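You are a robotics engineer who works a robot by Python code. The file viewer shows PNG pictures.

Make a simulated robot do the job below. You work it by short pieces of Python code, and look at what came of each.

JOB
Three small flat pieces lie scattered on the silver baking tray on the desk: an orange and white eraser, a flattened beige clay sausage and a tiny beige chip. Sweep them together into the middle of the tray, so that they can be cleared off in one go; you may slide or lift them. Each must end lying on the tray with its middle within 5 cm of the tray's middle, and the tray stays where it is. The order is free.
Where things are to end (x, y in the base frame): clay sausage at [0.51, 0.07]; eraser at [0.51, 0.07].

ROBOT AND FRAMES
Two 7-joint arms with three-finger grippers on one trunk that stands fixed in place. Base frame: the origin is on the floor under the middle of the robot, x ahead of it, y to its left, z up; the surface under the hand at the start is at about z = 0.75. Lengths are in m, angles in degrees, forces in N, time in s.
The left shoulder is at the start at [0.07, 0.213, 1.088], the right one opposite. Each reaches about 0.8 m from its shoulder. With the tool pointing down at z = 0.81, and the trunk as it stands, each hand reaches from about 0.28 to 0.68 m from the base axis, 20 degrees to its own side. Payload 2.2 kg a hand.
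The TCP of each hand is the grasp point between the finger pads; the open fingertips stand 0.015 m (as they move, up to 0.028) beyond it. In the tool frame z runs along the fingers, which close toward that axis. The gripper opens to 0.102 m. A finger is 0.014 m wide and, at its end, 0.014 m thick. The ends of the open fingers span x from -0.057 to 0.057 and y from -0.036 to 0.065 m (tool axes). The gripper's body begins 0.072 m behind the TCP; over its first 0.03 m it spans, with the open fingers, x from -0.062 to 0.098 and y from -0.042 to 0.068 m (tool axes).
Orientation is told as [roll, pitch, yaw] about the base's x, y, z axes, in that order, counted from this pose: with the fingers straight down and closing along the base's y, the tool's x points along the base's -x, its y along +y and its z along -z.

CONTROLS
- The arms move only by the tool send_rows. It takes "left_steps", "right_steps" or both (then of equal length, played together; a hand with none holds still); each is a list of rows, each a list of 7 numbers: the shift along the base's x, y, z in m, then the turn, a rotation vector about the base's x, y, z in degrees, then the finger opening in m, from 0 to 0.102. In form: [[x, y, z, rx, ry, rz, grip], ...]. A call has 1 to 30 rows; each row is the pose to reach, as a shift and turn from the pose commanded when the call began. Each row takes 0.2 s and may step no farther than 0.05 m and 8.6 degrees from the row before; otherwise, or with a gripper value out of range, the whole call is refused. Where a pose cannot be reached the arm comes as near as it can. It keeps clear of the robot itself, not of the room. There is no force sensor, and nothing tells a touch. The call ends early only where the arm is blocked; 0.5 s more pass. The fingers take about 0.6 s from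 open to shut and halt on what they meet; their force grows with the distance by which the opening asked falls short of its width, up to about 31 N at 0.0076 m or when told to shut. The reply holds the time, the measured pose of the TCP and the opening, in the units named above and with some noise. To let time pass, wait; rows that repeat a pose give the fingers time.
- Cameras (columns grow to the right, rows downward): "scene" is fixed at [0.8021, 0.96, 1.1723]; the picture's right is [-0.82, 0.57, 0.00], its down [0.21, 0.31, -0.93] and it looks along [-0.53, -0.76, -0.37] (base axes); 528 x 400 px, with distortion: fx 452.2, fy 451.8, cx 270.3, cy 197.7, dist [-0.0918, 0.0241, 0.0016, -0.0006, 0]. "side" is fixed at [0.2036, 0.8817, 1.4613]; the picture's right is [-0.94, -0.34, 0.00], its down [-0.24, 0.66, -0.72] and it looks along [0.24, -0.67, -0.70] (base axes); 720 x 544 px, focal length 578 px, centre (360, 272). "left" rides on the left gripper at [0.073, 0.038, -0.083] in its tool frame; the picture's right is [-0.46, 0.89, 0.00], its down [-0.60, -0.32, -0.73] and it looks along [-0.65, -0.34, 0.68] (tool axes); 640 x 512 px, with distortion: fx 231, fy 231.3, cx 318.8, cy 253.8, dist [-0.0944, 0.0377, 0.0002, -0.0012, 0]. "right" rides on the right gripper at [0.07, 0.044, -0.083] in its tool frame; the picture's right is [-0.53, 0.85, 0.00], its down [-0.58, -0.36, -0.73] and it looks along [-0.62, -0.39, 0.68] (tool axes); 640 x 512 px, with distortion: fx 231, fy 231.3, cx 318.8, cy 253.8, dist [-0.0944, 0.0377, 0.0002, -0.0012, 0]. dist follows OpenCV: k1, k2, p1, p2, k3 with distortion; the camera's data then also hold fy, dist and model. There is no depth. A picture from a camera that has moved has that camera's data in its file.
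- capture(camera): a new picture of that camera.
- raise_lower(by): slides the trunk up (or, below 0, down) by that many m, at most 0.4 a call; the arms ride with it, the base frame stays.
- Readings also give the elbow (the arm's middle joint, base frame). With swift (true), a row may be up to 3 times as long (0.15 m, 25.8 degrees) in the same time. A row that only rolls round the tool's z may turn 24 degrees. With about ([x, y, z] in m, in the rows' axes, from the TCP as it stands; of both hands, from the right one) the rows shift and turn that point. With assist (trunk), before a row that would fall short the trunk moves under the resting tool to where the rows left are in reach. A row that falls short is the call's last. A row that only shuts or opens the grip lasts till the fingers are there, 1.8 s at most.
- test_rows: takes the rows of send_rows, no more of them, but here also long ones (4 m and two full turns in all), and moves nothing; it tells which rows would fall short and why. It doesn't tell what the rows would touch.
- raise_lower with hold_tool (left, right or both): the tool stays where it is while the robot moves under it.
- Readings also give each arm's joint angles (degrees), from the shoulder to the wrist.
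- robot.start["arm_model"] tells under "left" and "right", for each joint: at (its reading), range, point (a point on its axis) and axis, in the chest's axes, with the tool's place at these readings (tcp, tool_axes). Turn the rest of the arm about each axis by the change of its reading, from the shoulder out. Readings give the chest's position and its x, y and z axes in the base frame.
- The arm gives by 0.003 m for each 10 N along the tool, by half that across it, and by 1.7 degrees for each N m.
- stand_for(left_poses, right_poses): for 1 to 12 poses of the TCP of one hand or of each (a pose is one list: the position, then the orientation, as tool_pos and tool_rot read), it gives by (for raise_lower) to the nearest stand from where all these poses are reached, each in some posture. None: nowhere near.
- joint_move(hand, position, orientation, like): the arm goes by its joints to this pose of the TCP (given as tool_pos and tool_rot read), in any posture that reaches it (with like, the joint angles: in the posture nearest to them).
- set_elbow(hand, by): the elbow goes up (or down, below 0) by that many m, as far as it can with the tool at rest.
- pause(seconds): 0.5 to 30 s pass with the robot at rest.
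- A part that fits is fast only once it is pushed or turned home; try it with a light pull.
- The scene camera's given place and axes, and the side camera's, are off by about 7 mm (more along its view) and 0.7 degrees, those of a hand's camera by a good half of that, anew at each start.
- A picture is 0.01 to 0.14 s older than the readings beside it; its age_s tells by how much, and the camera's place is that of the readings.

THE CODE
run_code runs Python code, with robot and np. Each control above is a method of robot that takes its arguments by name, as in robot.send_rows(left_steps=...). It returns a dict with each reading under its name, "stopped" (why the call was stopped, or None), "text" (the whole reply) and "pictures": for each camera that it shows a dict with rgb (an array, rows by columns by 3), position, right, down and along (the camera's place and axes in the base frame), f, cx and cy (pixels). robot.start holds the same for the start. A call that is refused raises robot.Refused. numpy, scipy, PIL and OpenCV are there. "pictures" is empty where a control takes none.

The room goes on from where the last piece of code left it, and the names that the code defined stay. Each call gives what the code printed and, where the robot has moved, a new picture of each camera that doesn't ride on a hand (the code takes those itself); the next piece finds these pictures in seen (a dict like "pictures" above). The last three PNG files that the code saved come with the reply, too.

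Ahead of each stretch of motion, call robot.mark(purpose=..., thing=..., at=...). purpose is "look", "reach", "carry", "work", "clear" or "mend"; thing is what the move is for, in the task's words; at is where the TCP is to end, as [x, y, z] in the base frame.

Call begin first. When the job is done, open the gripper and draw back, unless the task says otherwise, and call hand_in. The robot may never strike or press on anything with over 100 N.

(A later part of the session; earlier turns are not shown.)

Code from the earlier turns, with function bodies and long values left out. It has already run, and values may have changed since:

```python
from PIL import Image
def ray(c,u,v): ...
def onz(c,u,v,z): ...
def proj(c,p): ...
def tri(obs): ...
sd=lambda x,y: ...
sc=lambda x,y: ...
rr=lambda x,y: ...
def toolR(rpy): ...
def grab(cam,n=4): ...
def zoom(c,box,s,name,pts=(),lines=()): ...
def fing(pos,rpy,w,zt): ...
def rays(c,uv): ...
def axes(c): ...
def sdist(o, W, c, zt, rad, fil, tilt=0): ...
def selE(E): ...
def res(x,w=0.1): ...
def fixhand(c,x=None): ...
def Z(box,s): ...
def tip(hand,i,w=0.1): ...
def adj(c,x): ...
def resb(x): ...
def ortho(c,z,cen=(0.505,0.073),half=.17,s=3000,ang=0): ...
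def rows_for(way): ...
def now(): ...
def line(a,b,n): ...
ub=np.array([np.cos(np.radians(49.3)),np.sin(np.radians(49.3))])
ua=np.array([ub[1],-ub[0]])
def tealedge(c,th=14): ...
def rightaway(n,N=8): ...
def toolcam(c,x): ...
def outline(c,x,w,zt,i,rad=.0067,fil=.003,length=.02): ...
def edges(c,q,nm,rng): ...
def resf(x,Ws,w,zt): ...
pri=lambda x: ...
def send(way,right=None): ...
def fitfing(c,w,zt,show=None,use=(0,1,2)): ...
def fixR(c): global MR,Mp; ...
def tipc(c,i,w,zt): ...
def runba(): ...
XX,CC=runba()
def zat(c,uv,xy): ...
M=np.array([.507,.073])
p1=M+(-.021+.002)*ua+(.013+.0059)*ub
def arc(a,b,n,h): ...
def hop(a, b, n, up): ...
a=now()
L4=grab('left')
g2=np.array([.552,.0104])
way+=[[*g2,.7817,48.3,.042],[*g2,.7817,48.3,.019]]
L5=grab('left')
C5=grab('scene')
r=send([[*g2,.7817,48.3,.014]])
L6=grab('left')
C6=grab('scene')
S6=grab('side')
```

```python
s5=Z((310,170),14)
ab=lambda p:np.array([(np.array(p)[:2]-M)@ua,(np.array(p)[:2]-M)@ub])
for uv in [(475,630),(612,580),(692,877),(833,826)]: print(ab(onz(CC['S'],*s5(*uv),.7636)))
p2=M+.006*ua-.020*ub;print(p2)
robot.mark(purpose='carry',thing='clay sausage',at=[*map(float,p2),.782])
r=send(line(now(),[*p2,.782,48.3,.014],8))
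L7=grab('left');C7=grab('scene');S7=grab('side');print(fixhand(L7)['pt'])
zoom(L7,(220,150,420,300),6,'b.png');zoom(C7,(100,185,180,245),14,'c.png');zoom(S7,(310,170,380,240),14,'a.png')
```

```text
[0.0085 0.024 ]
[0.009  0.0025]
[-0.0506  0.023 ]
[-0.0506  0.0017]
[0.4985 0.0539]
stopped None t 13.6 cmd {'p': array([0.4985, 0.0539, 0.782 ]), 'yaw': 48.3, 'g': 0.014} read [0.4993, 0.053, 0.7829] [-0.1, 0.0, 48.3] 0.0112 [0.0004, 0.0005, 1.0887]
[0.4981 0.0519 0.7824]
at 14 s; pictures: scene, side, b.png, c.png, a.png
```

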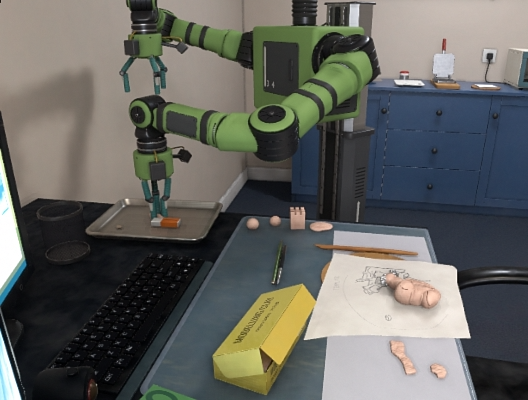

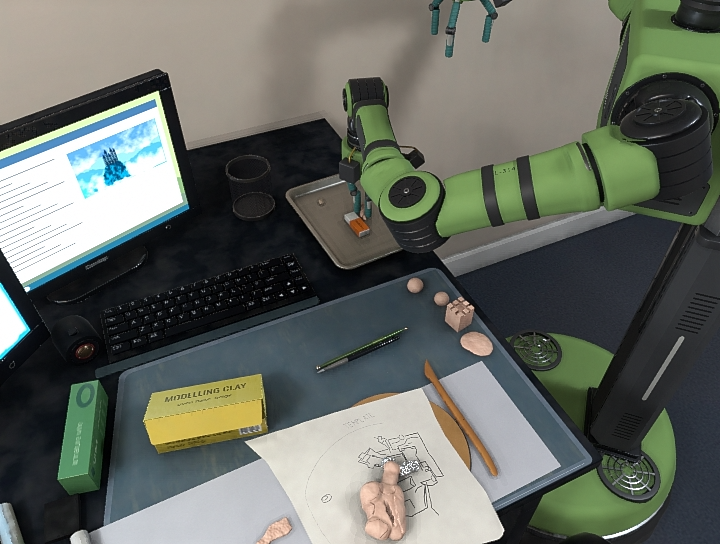

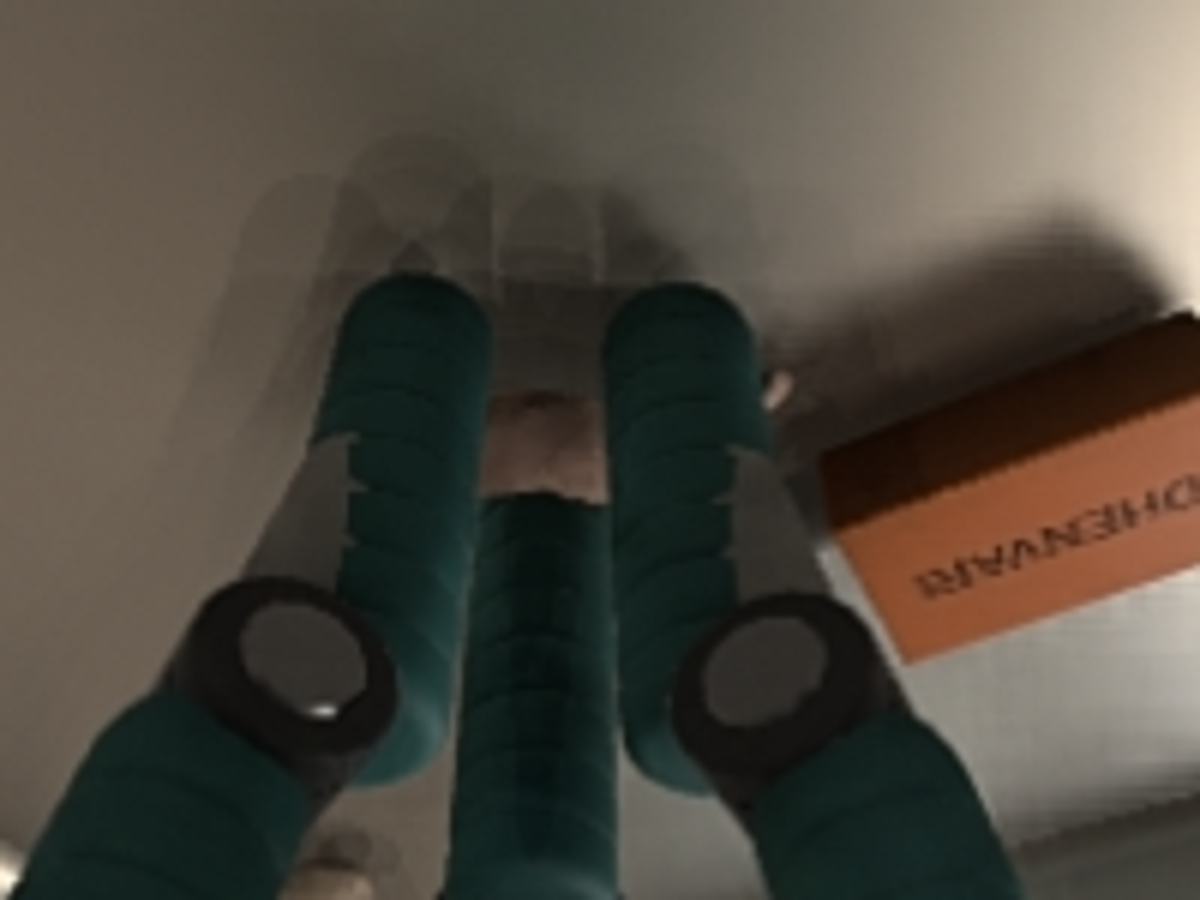

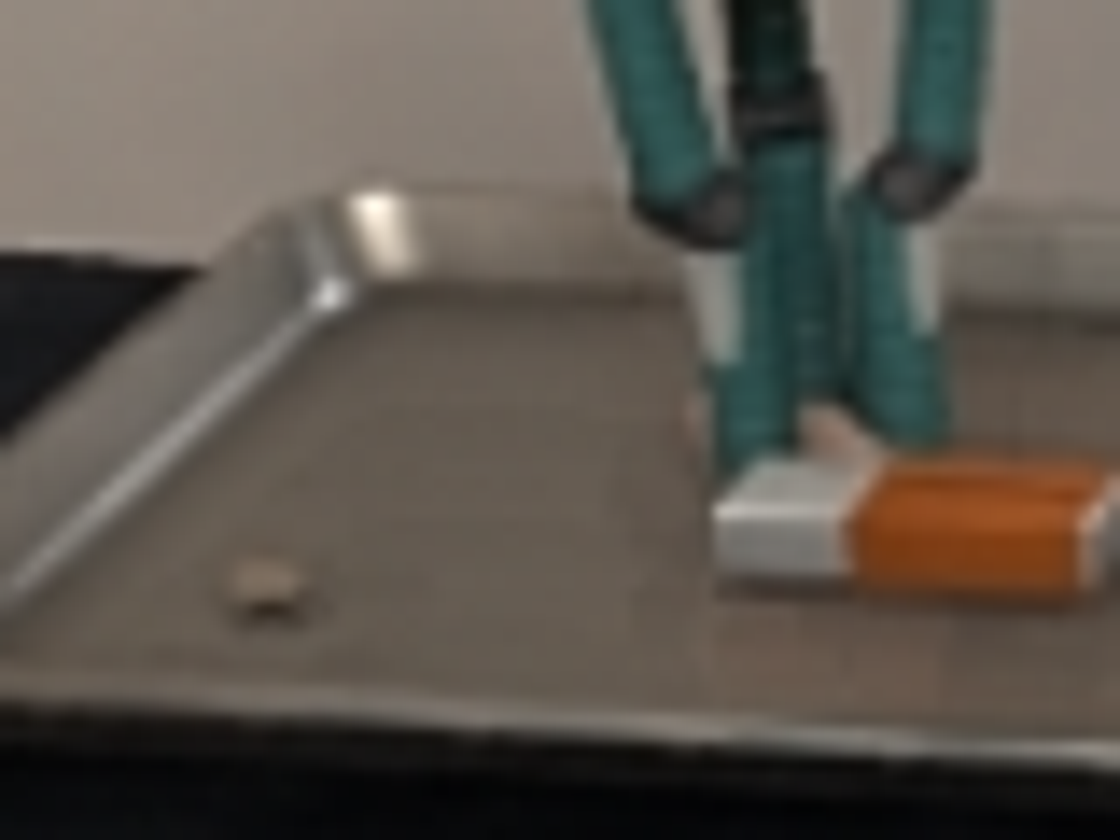

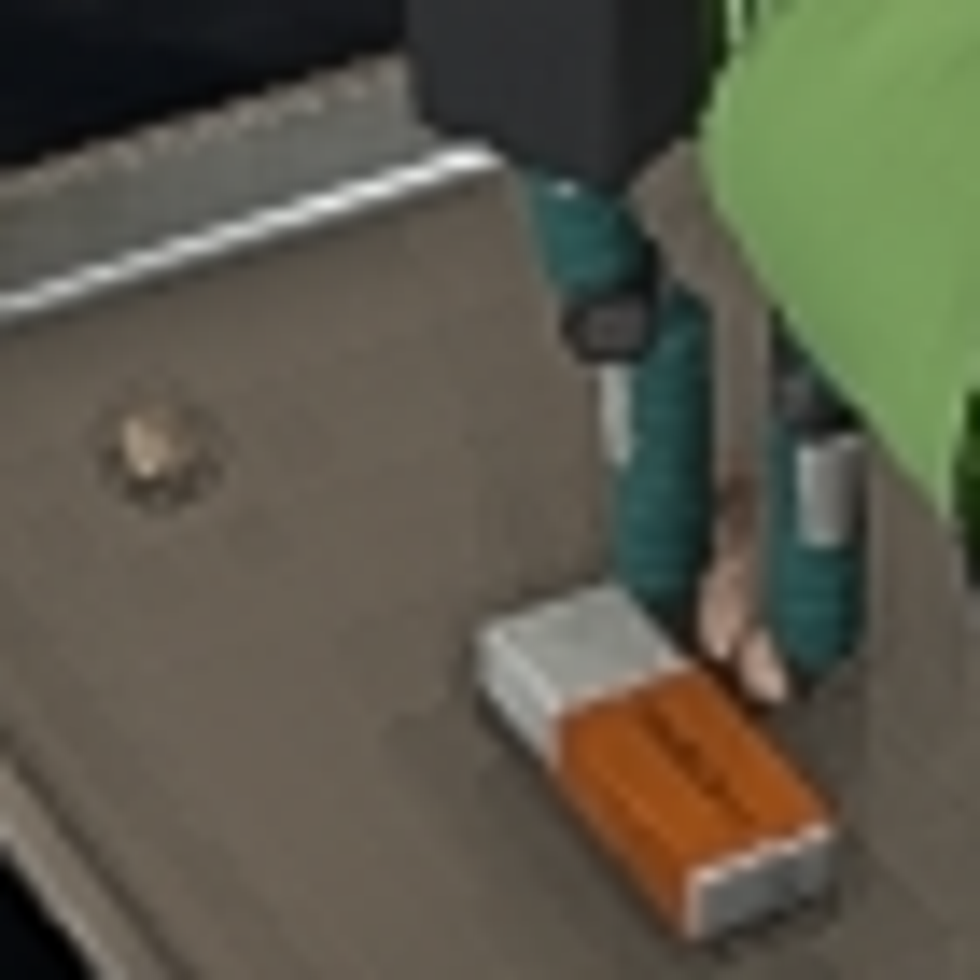

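```python
print('cup',tri([(CC['S'],248,167),(CC['C'],60,210)]),onz(CC['S'],253,207,.75),onz(CC['S'],233,207,.75))
g3=np.array([.5898,.0528])
a=now();a[4]=.030
way=[a]+hop(a,[*g3,.800,10,.030],10,.024)
t=robot.test_rows(left_steps=rows_for(way))['text'];print(t,np.abs(np.diff(np.array(way)[:,3])).max())
assert 'every row' in t
robot.mark(purpose='clear',thing='clay sausage',at=[*map(float,p2),.806])
r=send(way[:1])
robot.mark(purpose='reach',thing='beige chip',at=[*map(float,g3),.781])
r=send(way[1:])
L8=grab('left');C8=grab('scene');S8=grab('side');print(fixhand(L8)['pt'])
y8,_=fitfing(L8,.03,.028)
zoom(L8,(0,0,640,512),2,'a.png');zoom(L8,(220,150,420,300),6,'b.png')
ortho(fixhand(L8),.755,cen=(.59,.052),half=.03,s=15000).save('c.png')
```

```text
cup (array([0.7089, 0.1081, 0.8418]), [0.0006, 0.0006]) [0.7105 0.1105 0.75  ] [0.7473 0.1242 0.75  ]
every row is in reach 8.28174731603498
stopped None t 14.1 cmd {'p': array([0.4985, 0.0539, 0.782 ]), 'yaw': 48.3, 'g': 0.03} read [0.4992, 0.053, 0.7828] [-0.1, 0.0, 48.3] 0.028 [0.0004, 0.0005, 1.0887]
stopped None t 16.6 cmd {'p': array([0.5898, 0.0528, 0.8   ]), 'yaw': 10.0, 'g': 0.03} read [0.5901, 0.0527, 0.8003] [0.1, 0.3, 10.0] 0.028 [0.0004, 0.0005, 1.0887]
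[0.5905 0.0523 0.8001]
w,zt [29.5832 28.3159] 0.11693281440592299
at 17 s; pictures: scene, side, a.png, b.png, c.png
```

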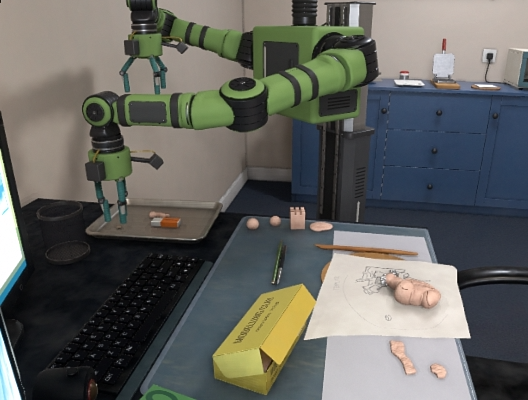

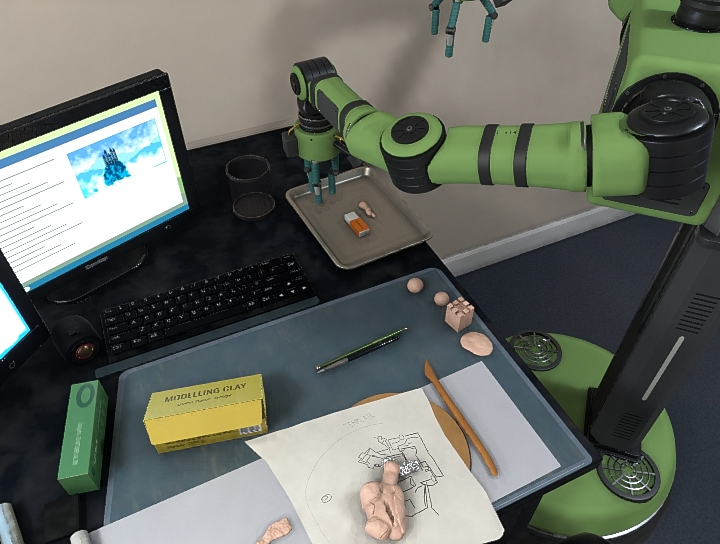

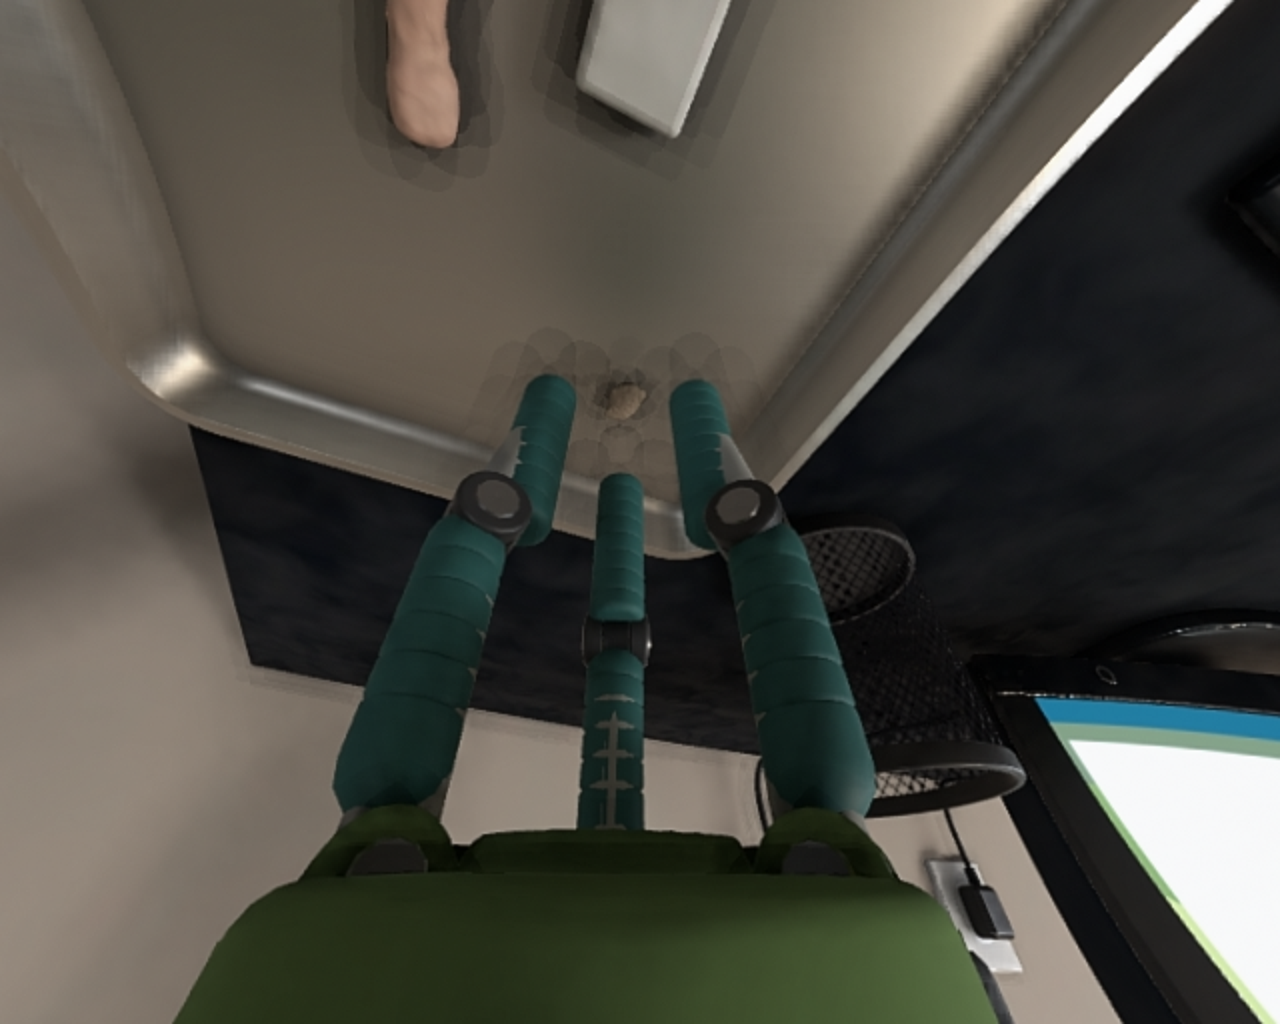

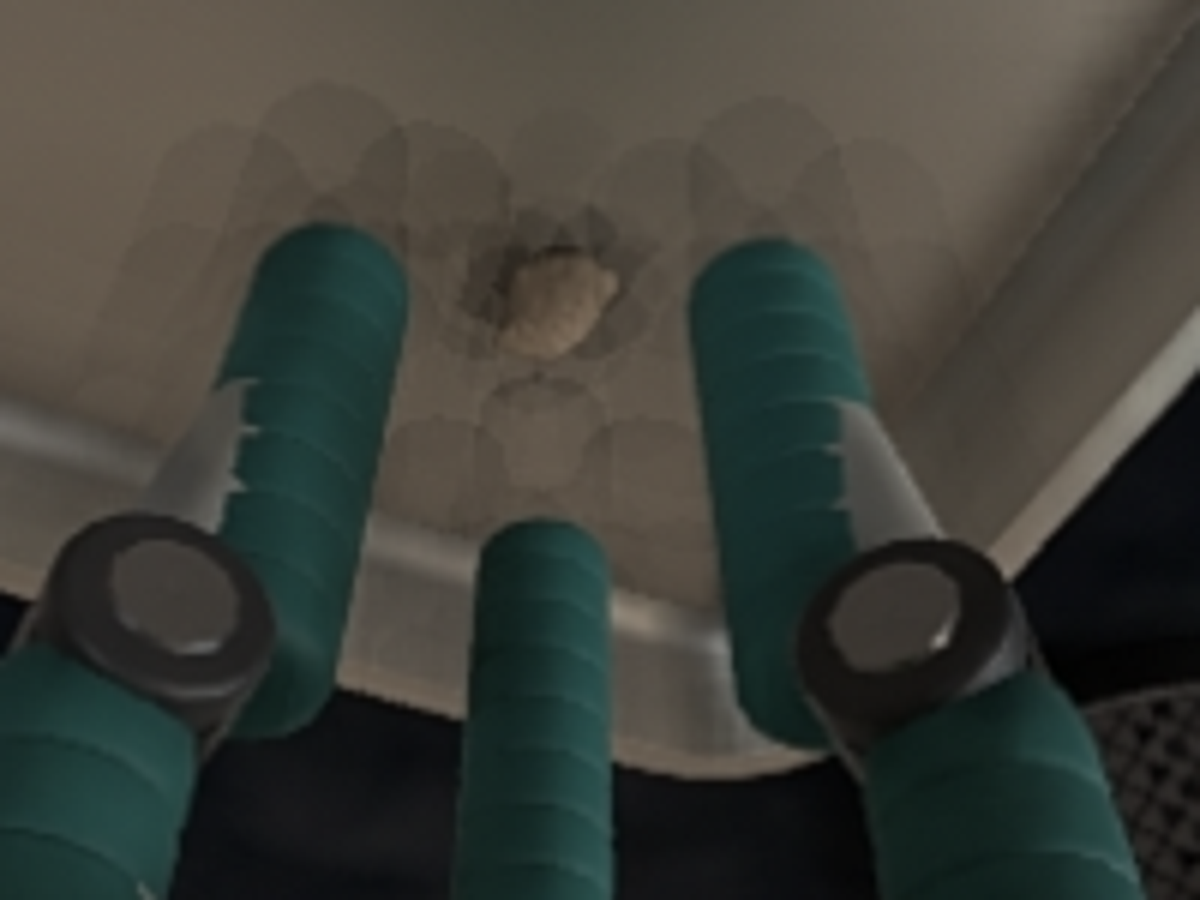

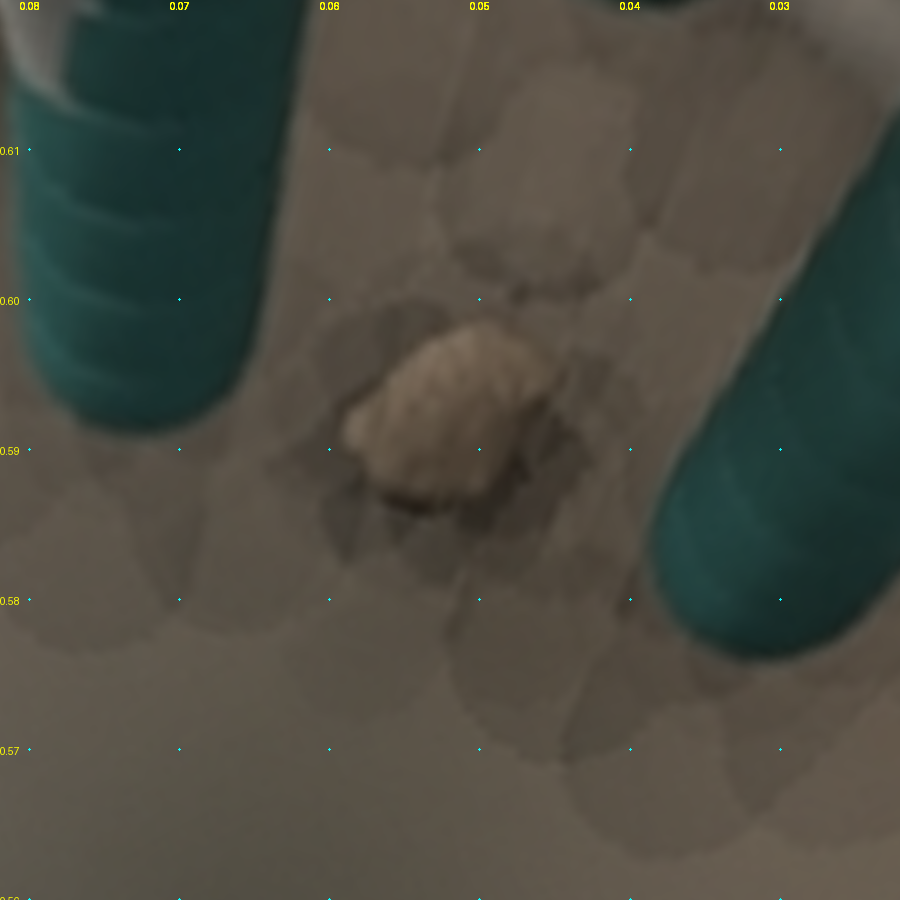

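```python
g3=np.array([.5902,.0526])
way=line(now(),[*g3,.7809,10,.030],3)
way+=[[*g3,.7809,10,.030],[*g3,.7809,10,.008]]
r=send(way)
L9=grab('left');C9=grab('scene');S9=grab('side');print(fixhand(L9)['pt'])
y9,_=fitfing(L9,r['left_gripper_width']+.0015,.0275,use=(0,1))
zoom(L9,(260,170,380,270),10,'b.png');zoom(C9,(100,185,180,245),14,'c.png');zoom(S9,(305,170,385,240),14,'a.png')
```

```text
stopped None t 18.7 cmd {'p': array([0.5902, 0.0526, 0.7809]), 'yaw': 10.0, 'g': 0.008} read [0.591, 0.0518, 0.7804] [0.1, 0.3, 10.1] 0.0064 [0.0003, 0.0005, 1.0887]
[0.5897 0.0534 0.7804]
w,zt [ 8.0501 27.3779] 0.18050469188425014
at 19 s; pictures: scene, side, b.png, c.png, a.png
```

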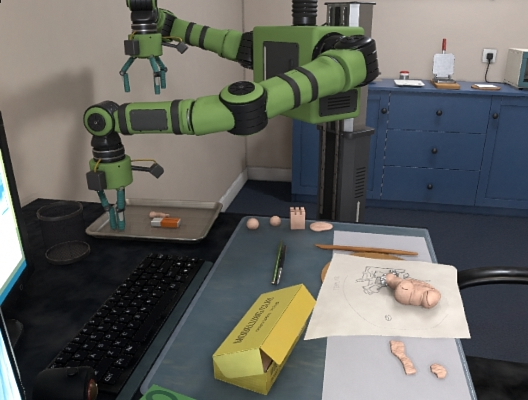

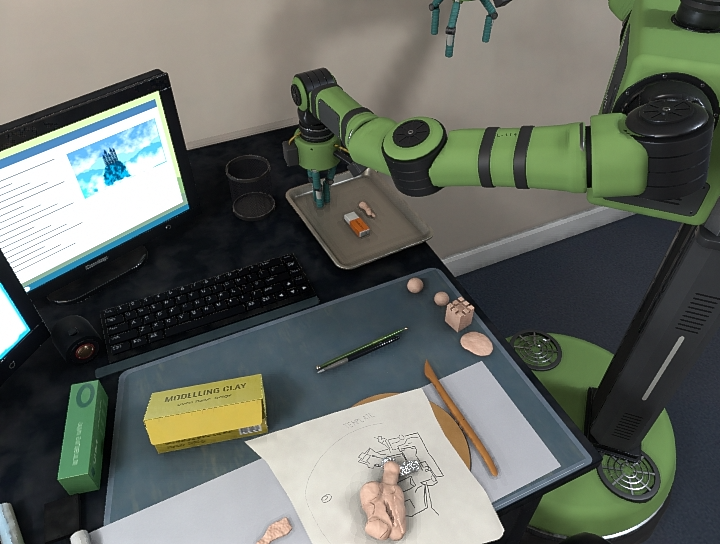

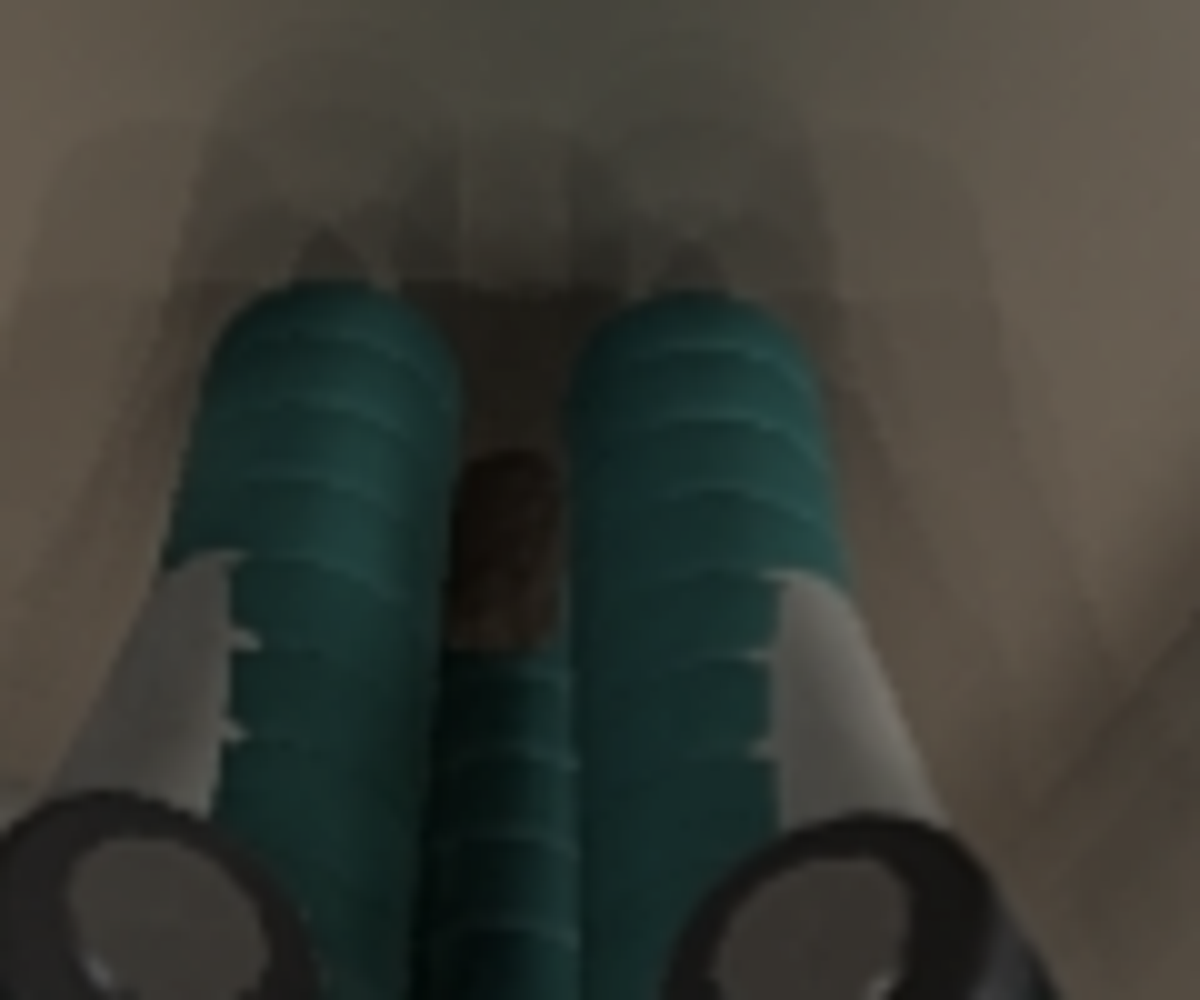

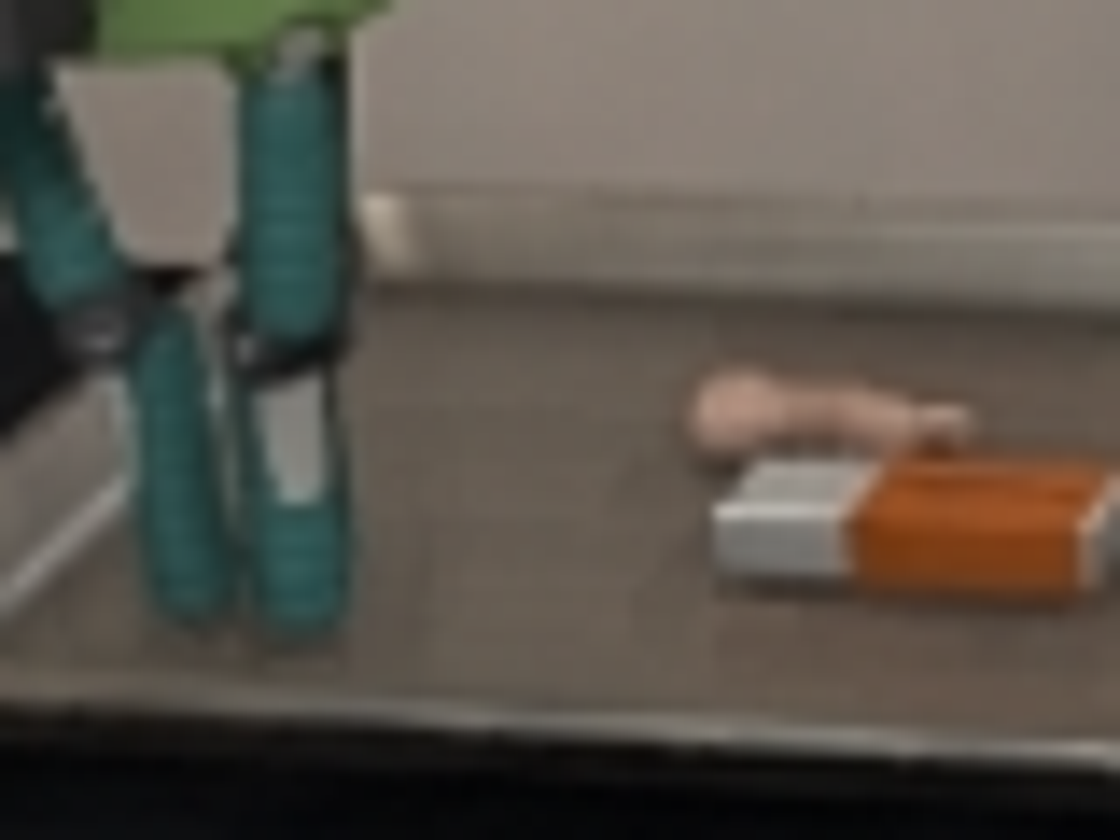

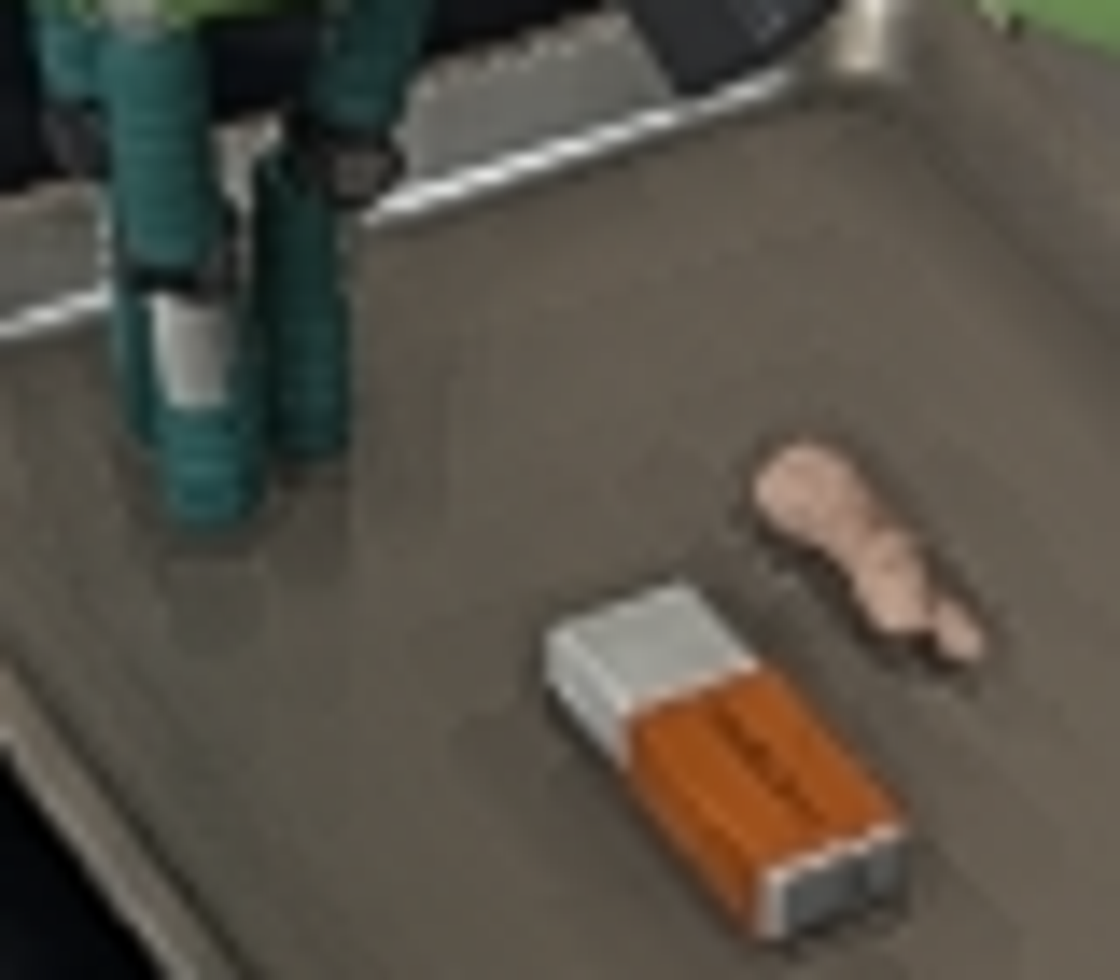

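```python
s6=Z((305,170),14);c5=Z((100,185),14)
for n,a_,b_ in [('big',(803,485),(735,410)),('mid',(885,585),(880,425)),('tip',(962,640),(955,420))]:
    p,e=tri([(CC['S'],*s6(*a_)),(CC['C'],*c5(*b_))]);print(n,p,e,ab(p))
ims=[ortho(c,.758,cen=(.52,.06),half=.06,s=5000) for c in (fixhand(L8),fixhand(L9),dict(CC['S'],rgb=S9['rgb']),fixR(grab('right')))]
o=Image.new('RGB',(1200,1200))
for i,im in enumerate(ims): o.paste(im,(600*(i%2),600*(i//2)))
o.save('a.png')
```

```text
big [0.5091 0.038  0.7588] [0.0003, 0.0003] [ 0.0244 -0.0252]
mid [0.4909 0.0546 0.758 ] [0.0007, 0.0007] [-0.0002 -0.0245]
tip [0.4787 0.0582 0.7561] [0.0006, 0.0006] [-0.0118 -0.0297]
at 19 s; pictures: a.png
```

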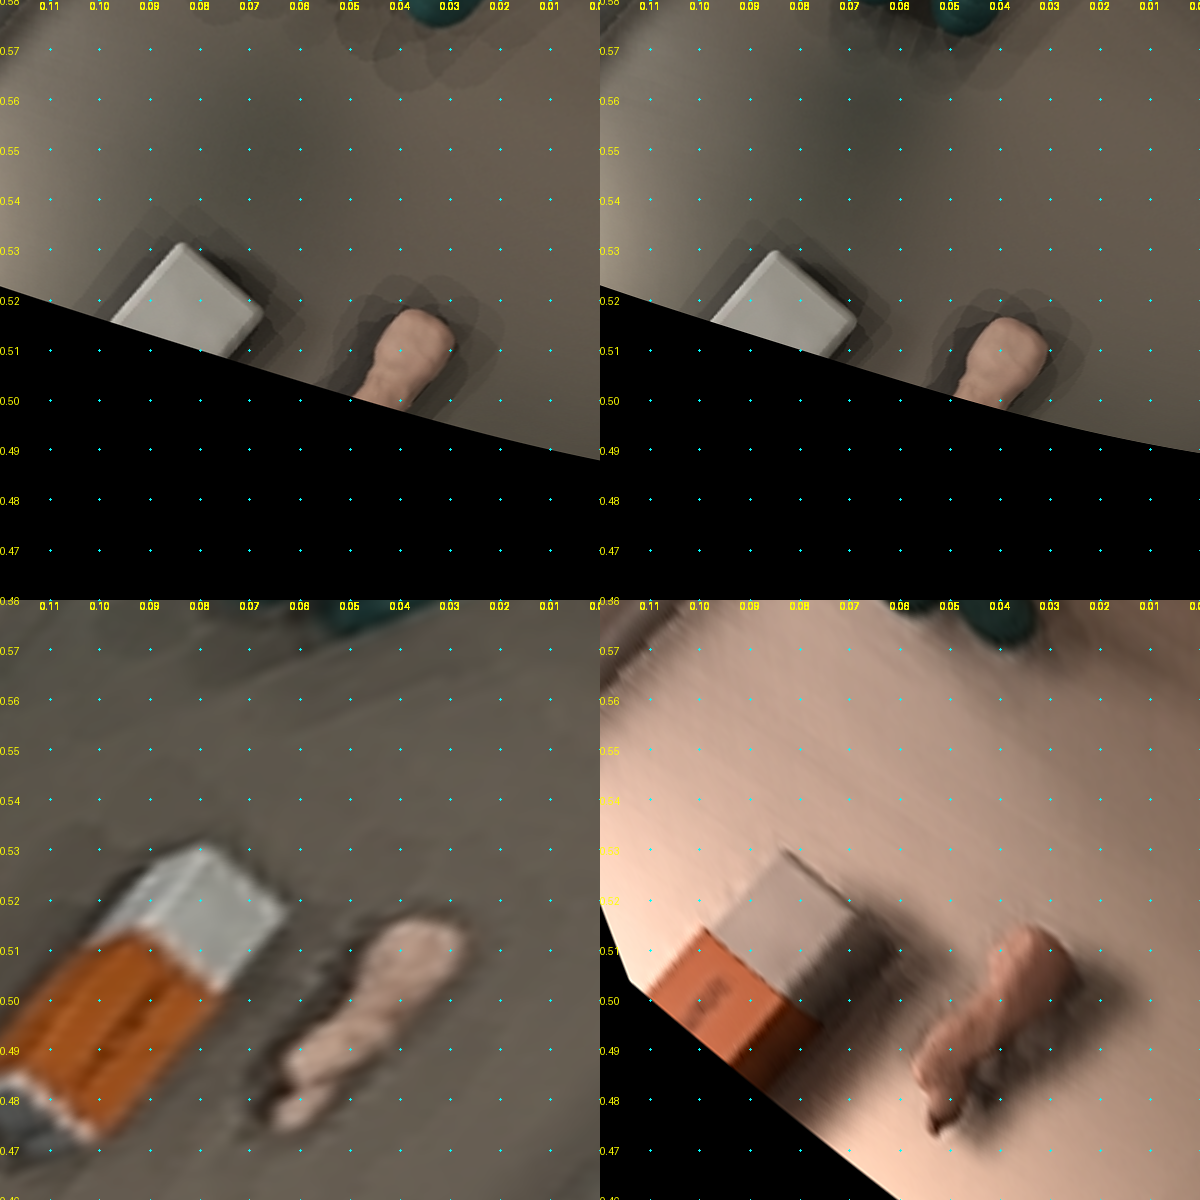

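```python
p3=M+.031*ua+.008*ub;print(p3)
robot.mark(purpose='carry',thing='beige chip',at=[*map(float,p3),.781])
r=send(line(now(),[*p3,.7809,10,.008],7))
L10=grab('left');C10=grab('scene');S10=grab('side');print(fixhand(L10)['pt'])
zoom(L10,(220,130,420,300),6,'b.png');zoom(C10,(100,185,180,245),14,'c.png');zoom(S10,(305,170,385,240),14,'a.png')
```

```text
[0.5357 0.0589]
stopped None t 20.6 cmd {'p': array([0.5357, 0.0589, 0.7809]), 'yaw': 10.0, 'g': 0.008} read [0.5372, 0.0557, 0.7821] [0.1, 0.2, 10.1] 0.0069 [-0.0001, -0.0003, 1.0885]
[0.5354 0.0581 0.7808]
at 21 s; pictures: scene, side, b.png, c.png, a.png
```

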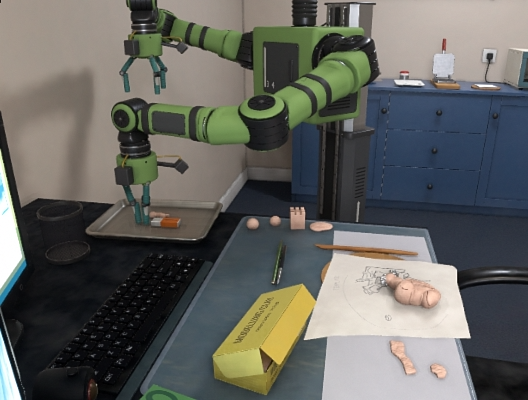

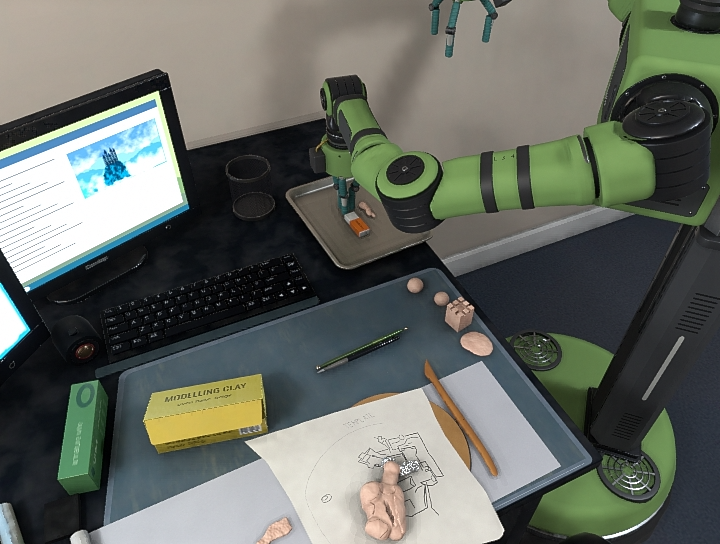

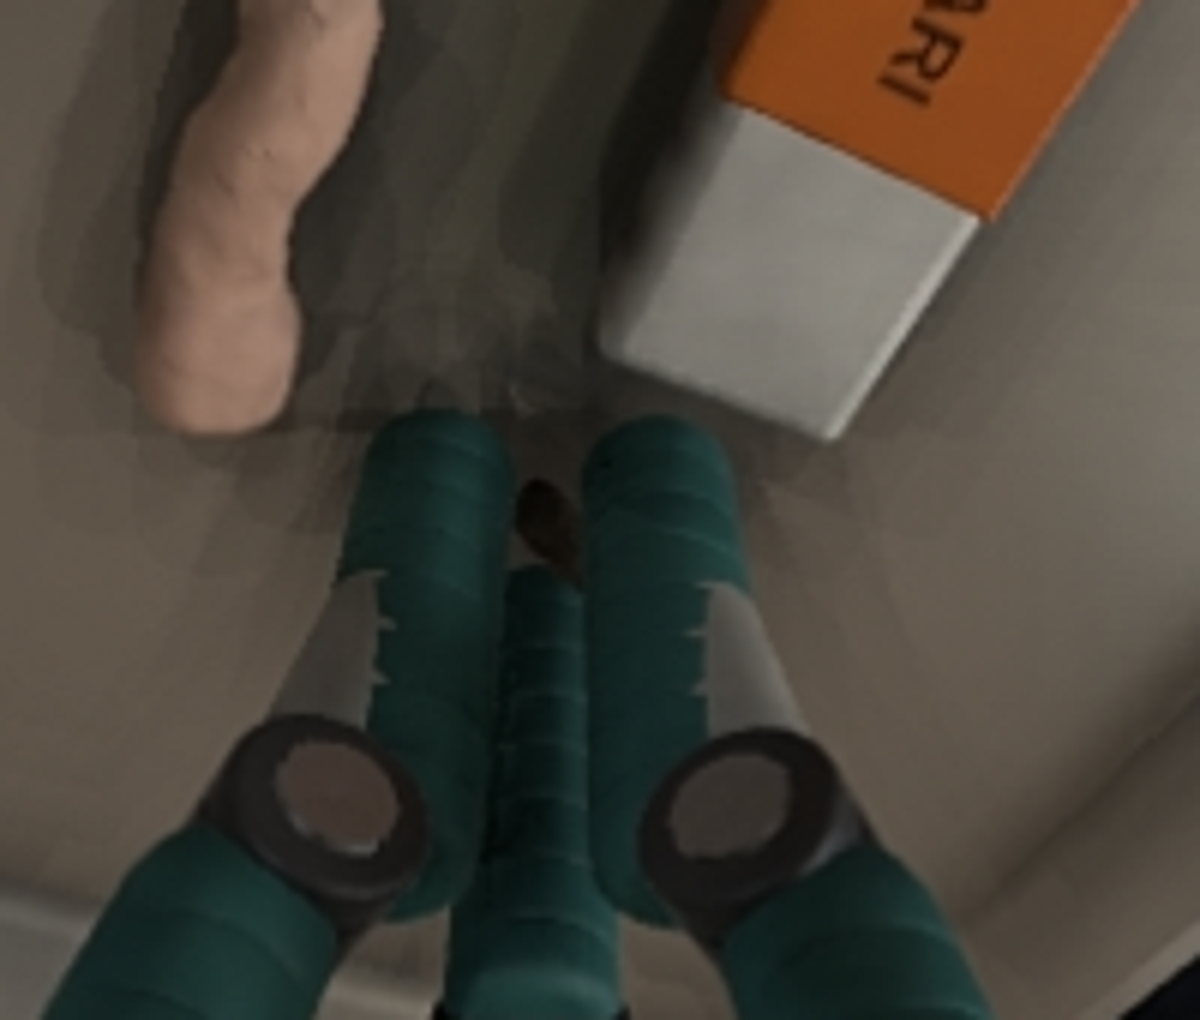

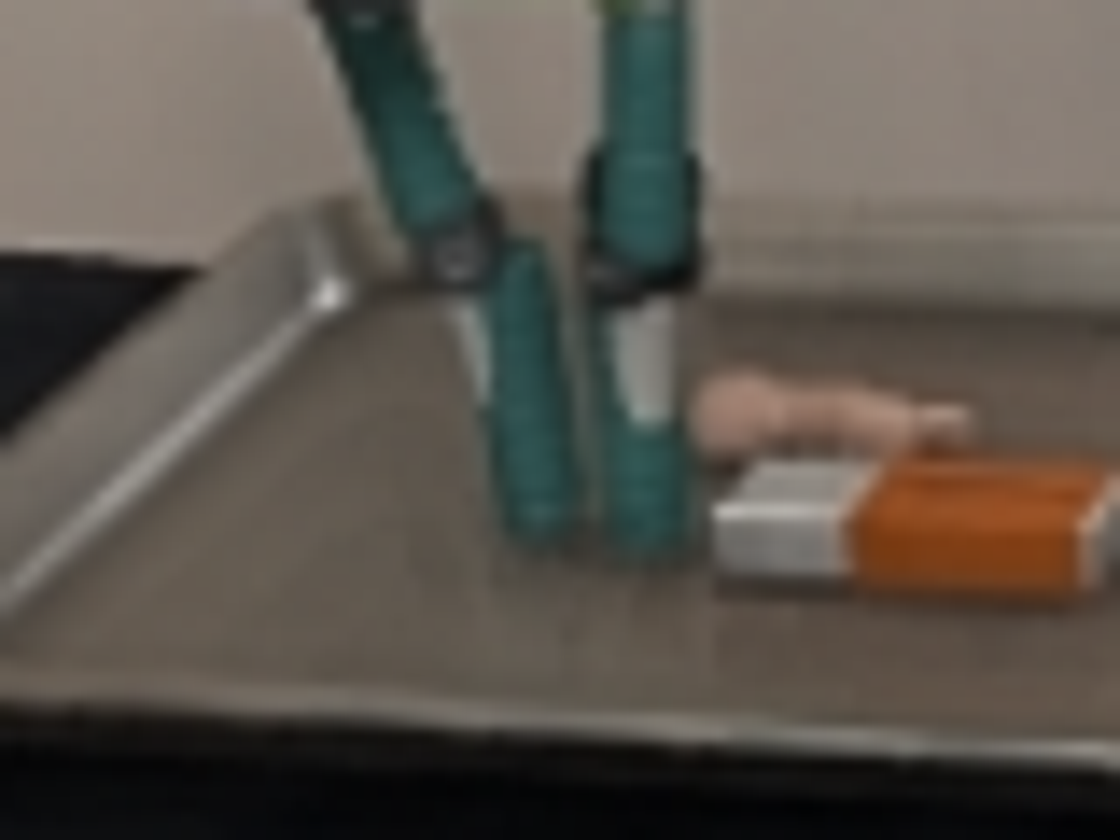

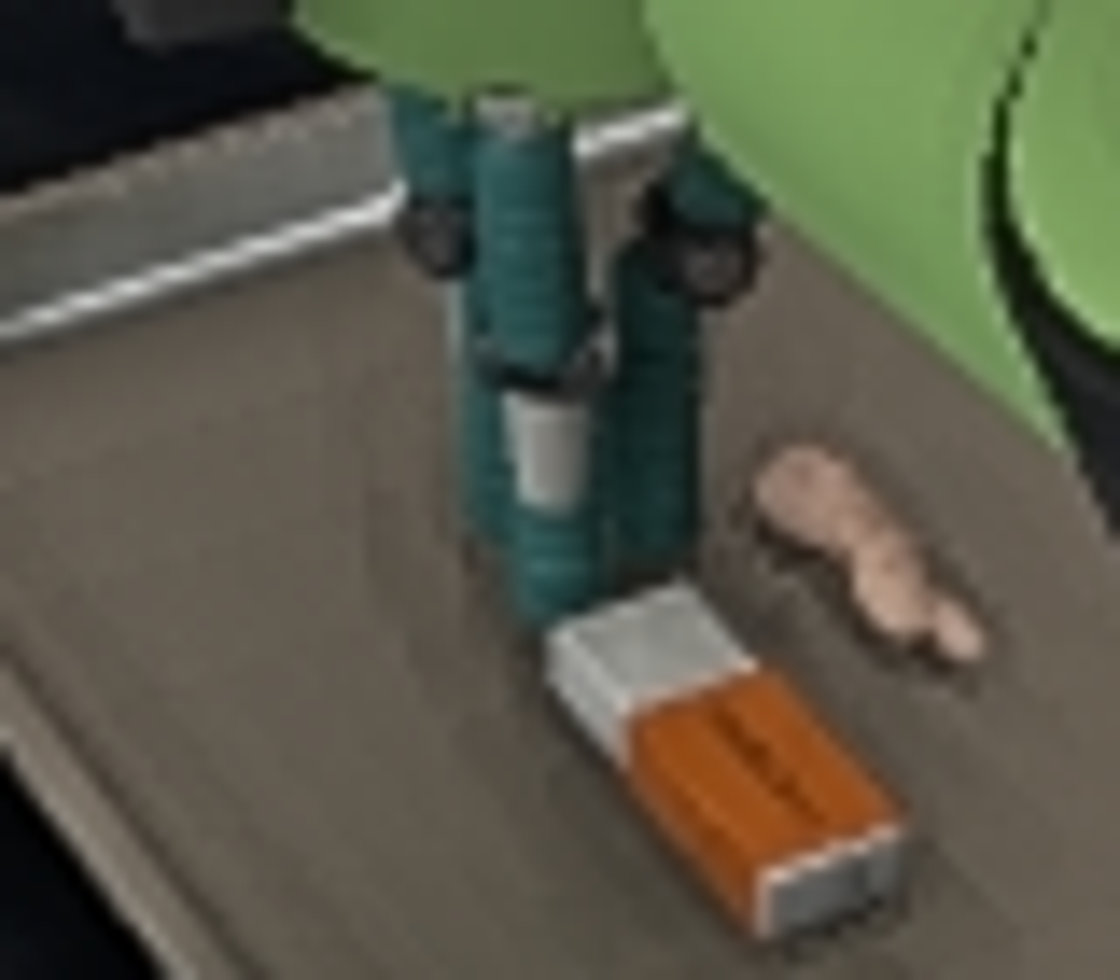

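```python
robot.mark(purpose='clear',thing='beige chip',at=[.50,.10,.92])
r=send([[*p3,.7809,10,.019]])
L11=grab('left');C11=grab('scene')
zoom(L11,(260,170,380,270),10,'b.png');zoom(C11,(100,185,180,245),14,'c.png')
```

```text
stopped None t 21.1 cmd {'p': array([0.5357, 0.0589, 0.7809]), 'yaw': 10.0, 'g': 0.019} read [0.5371, 0.0557, 0.7821] [0.1, 0.2, 10.1] 0.0168 [-0.0001, -0.0003, 1.0885]
at 21 s; pictures: scene, side, b.png, c.png
```

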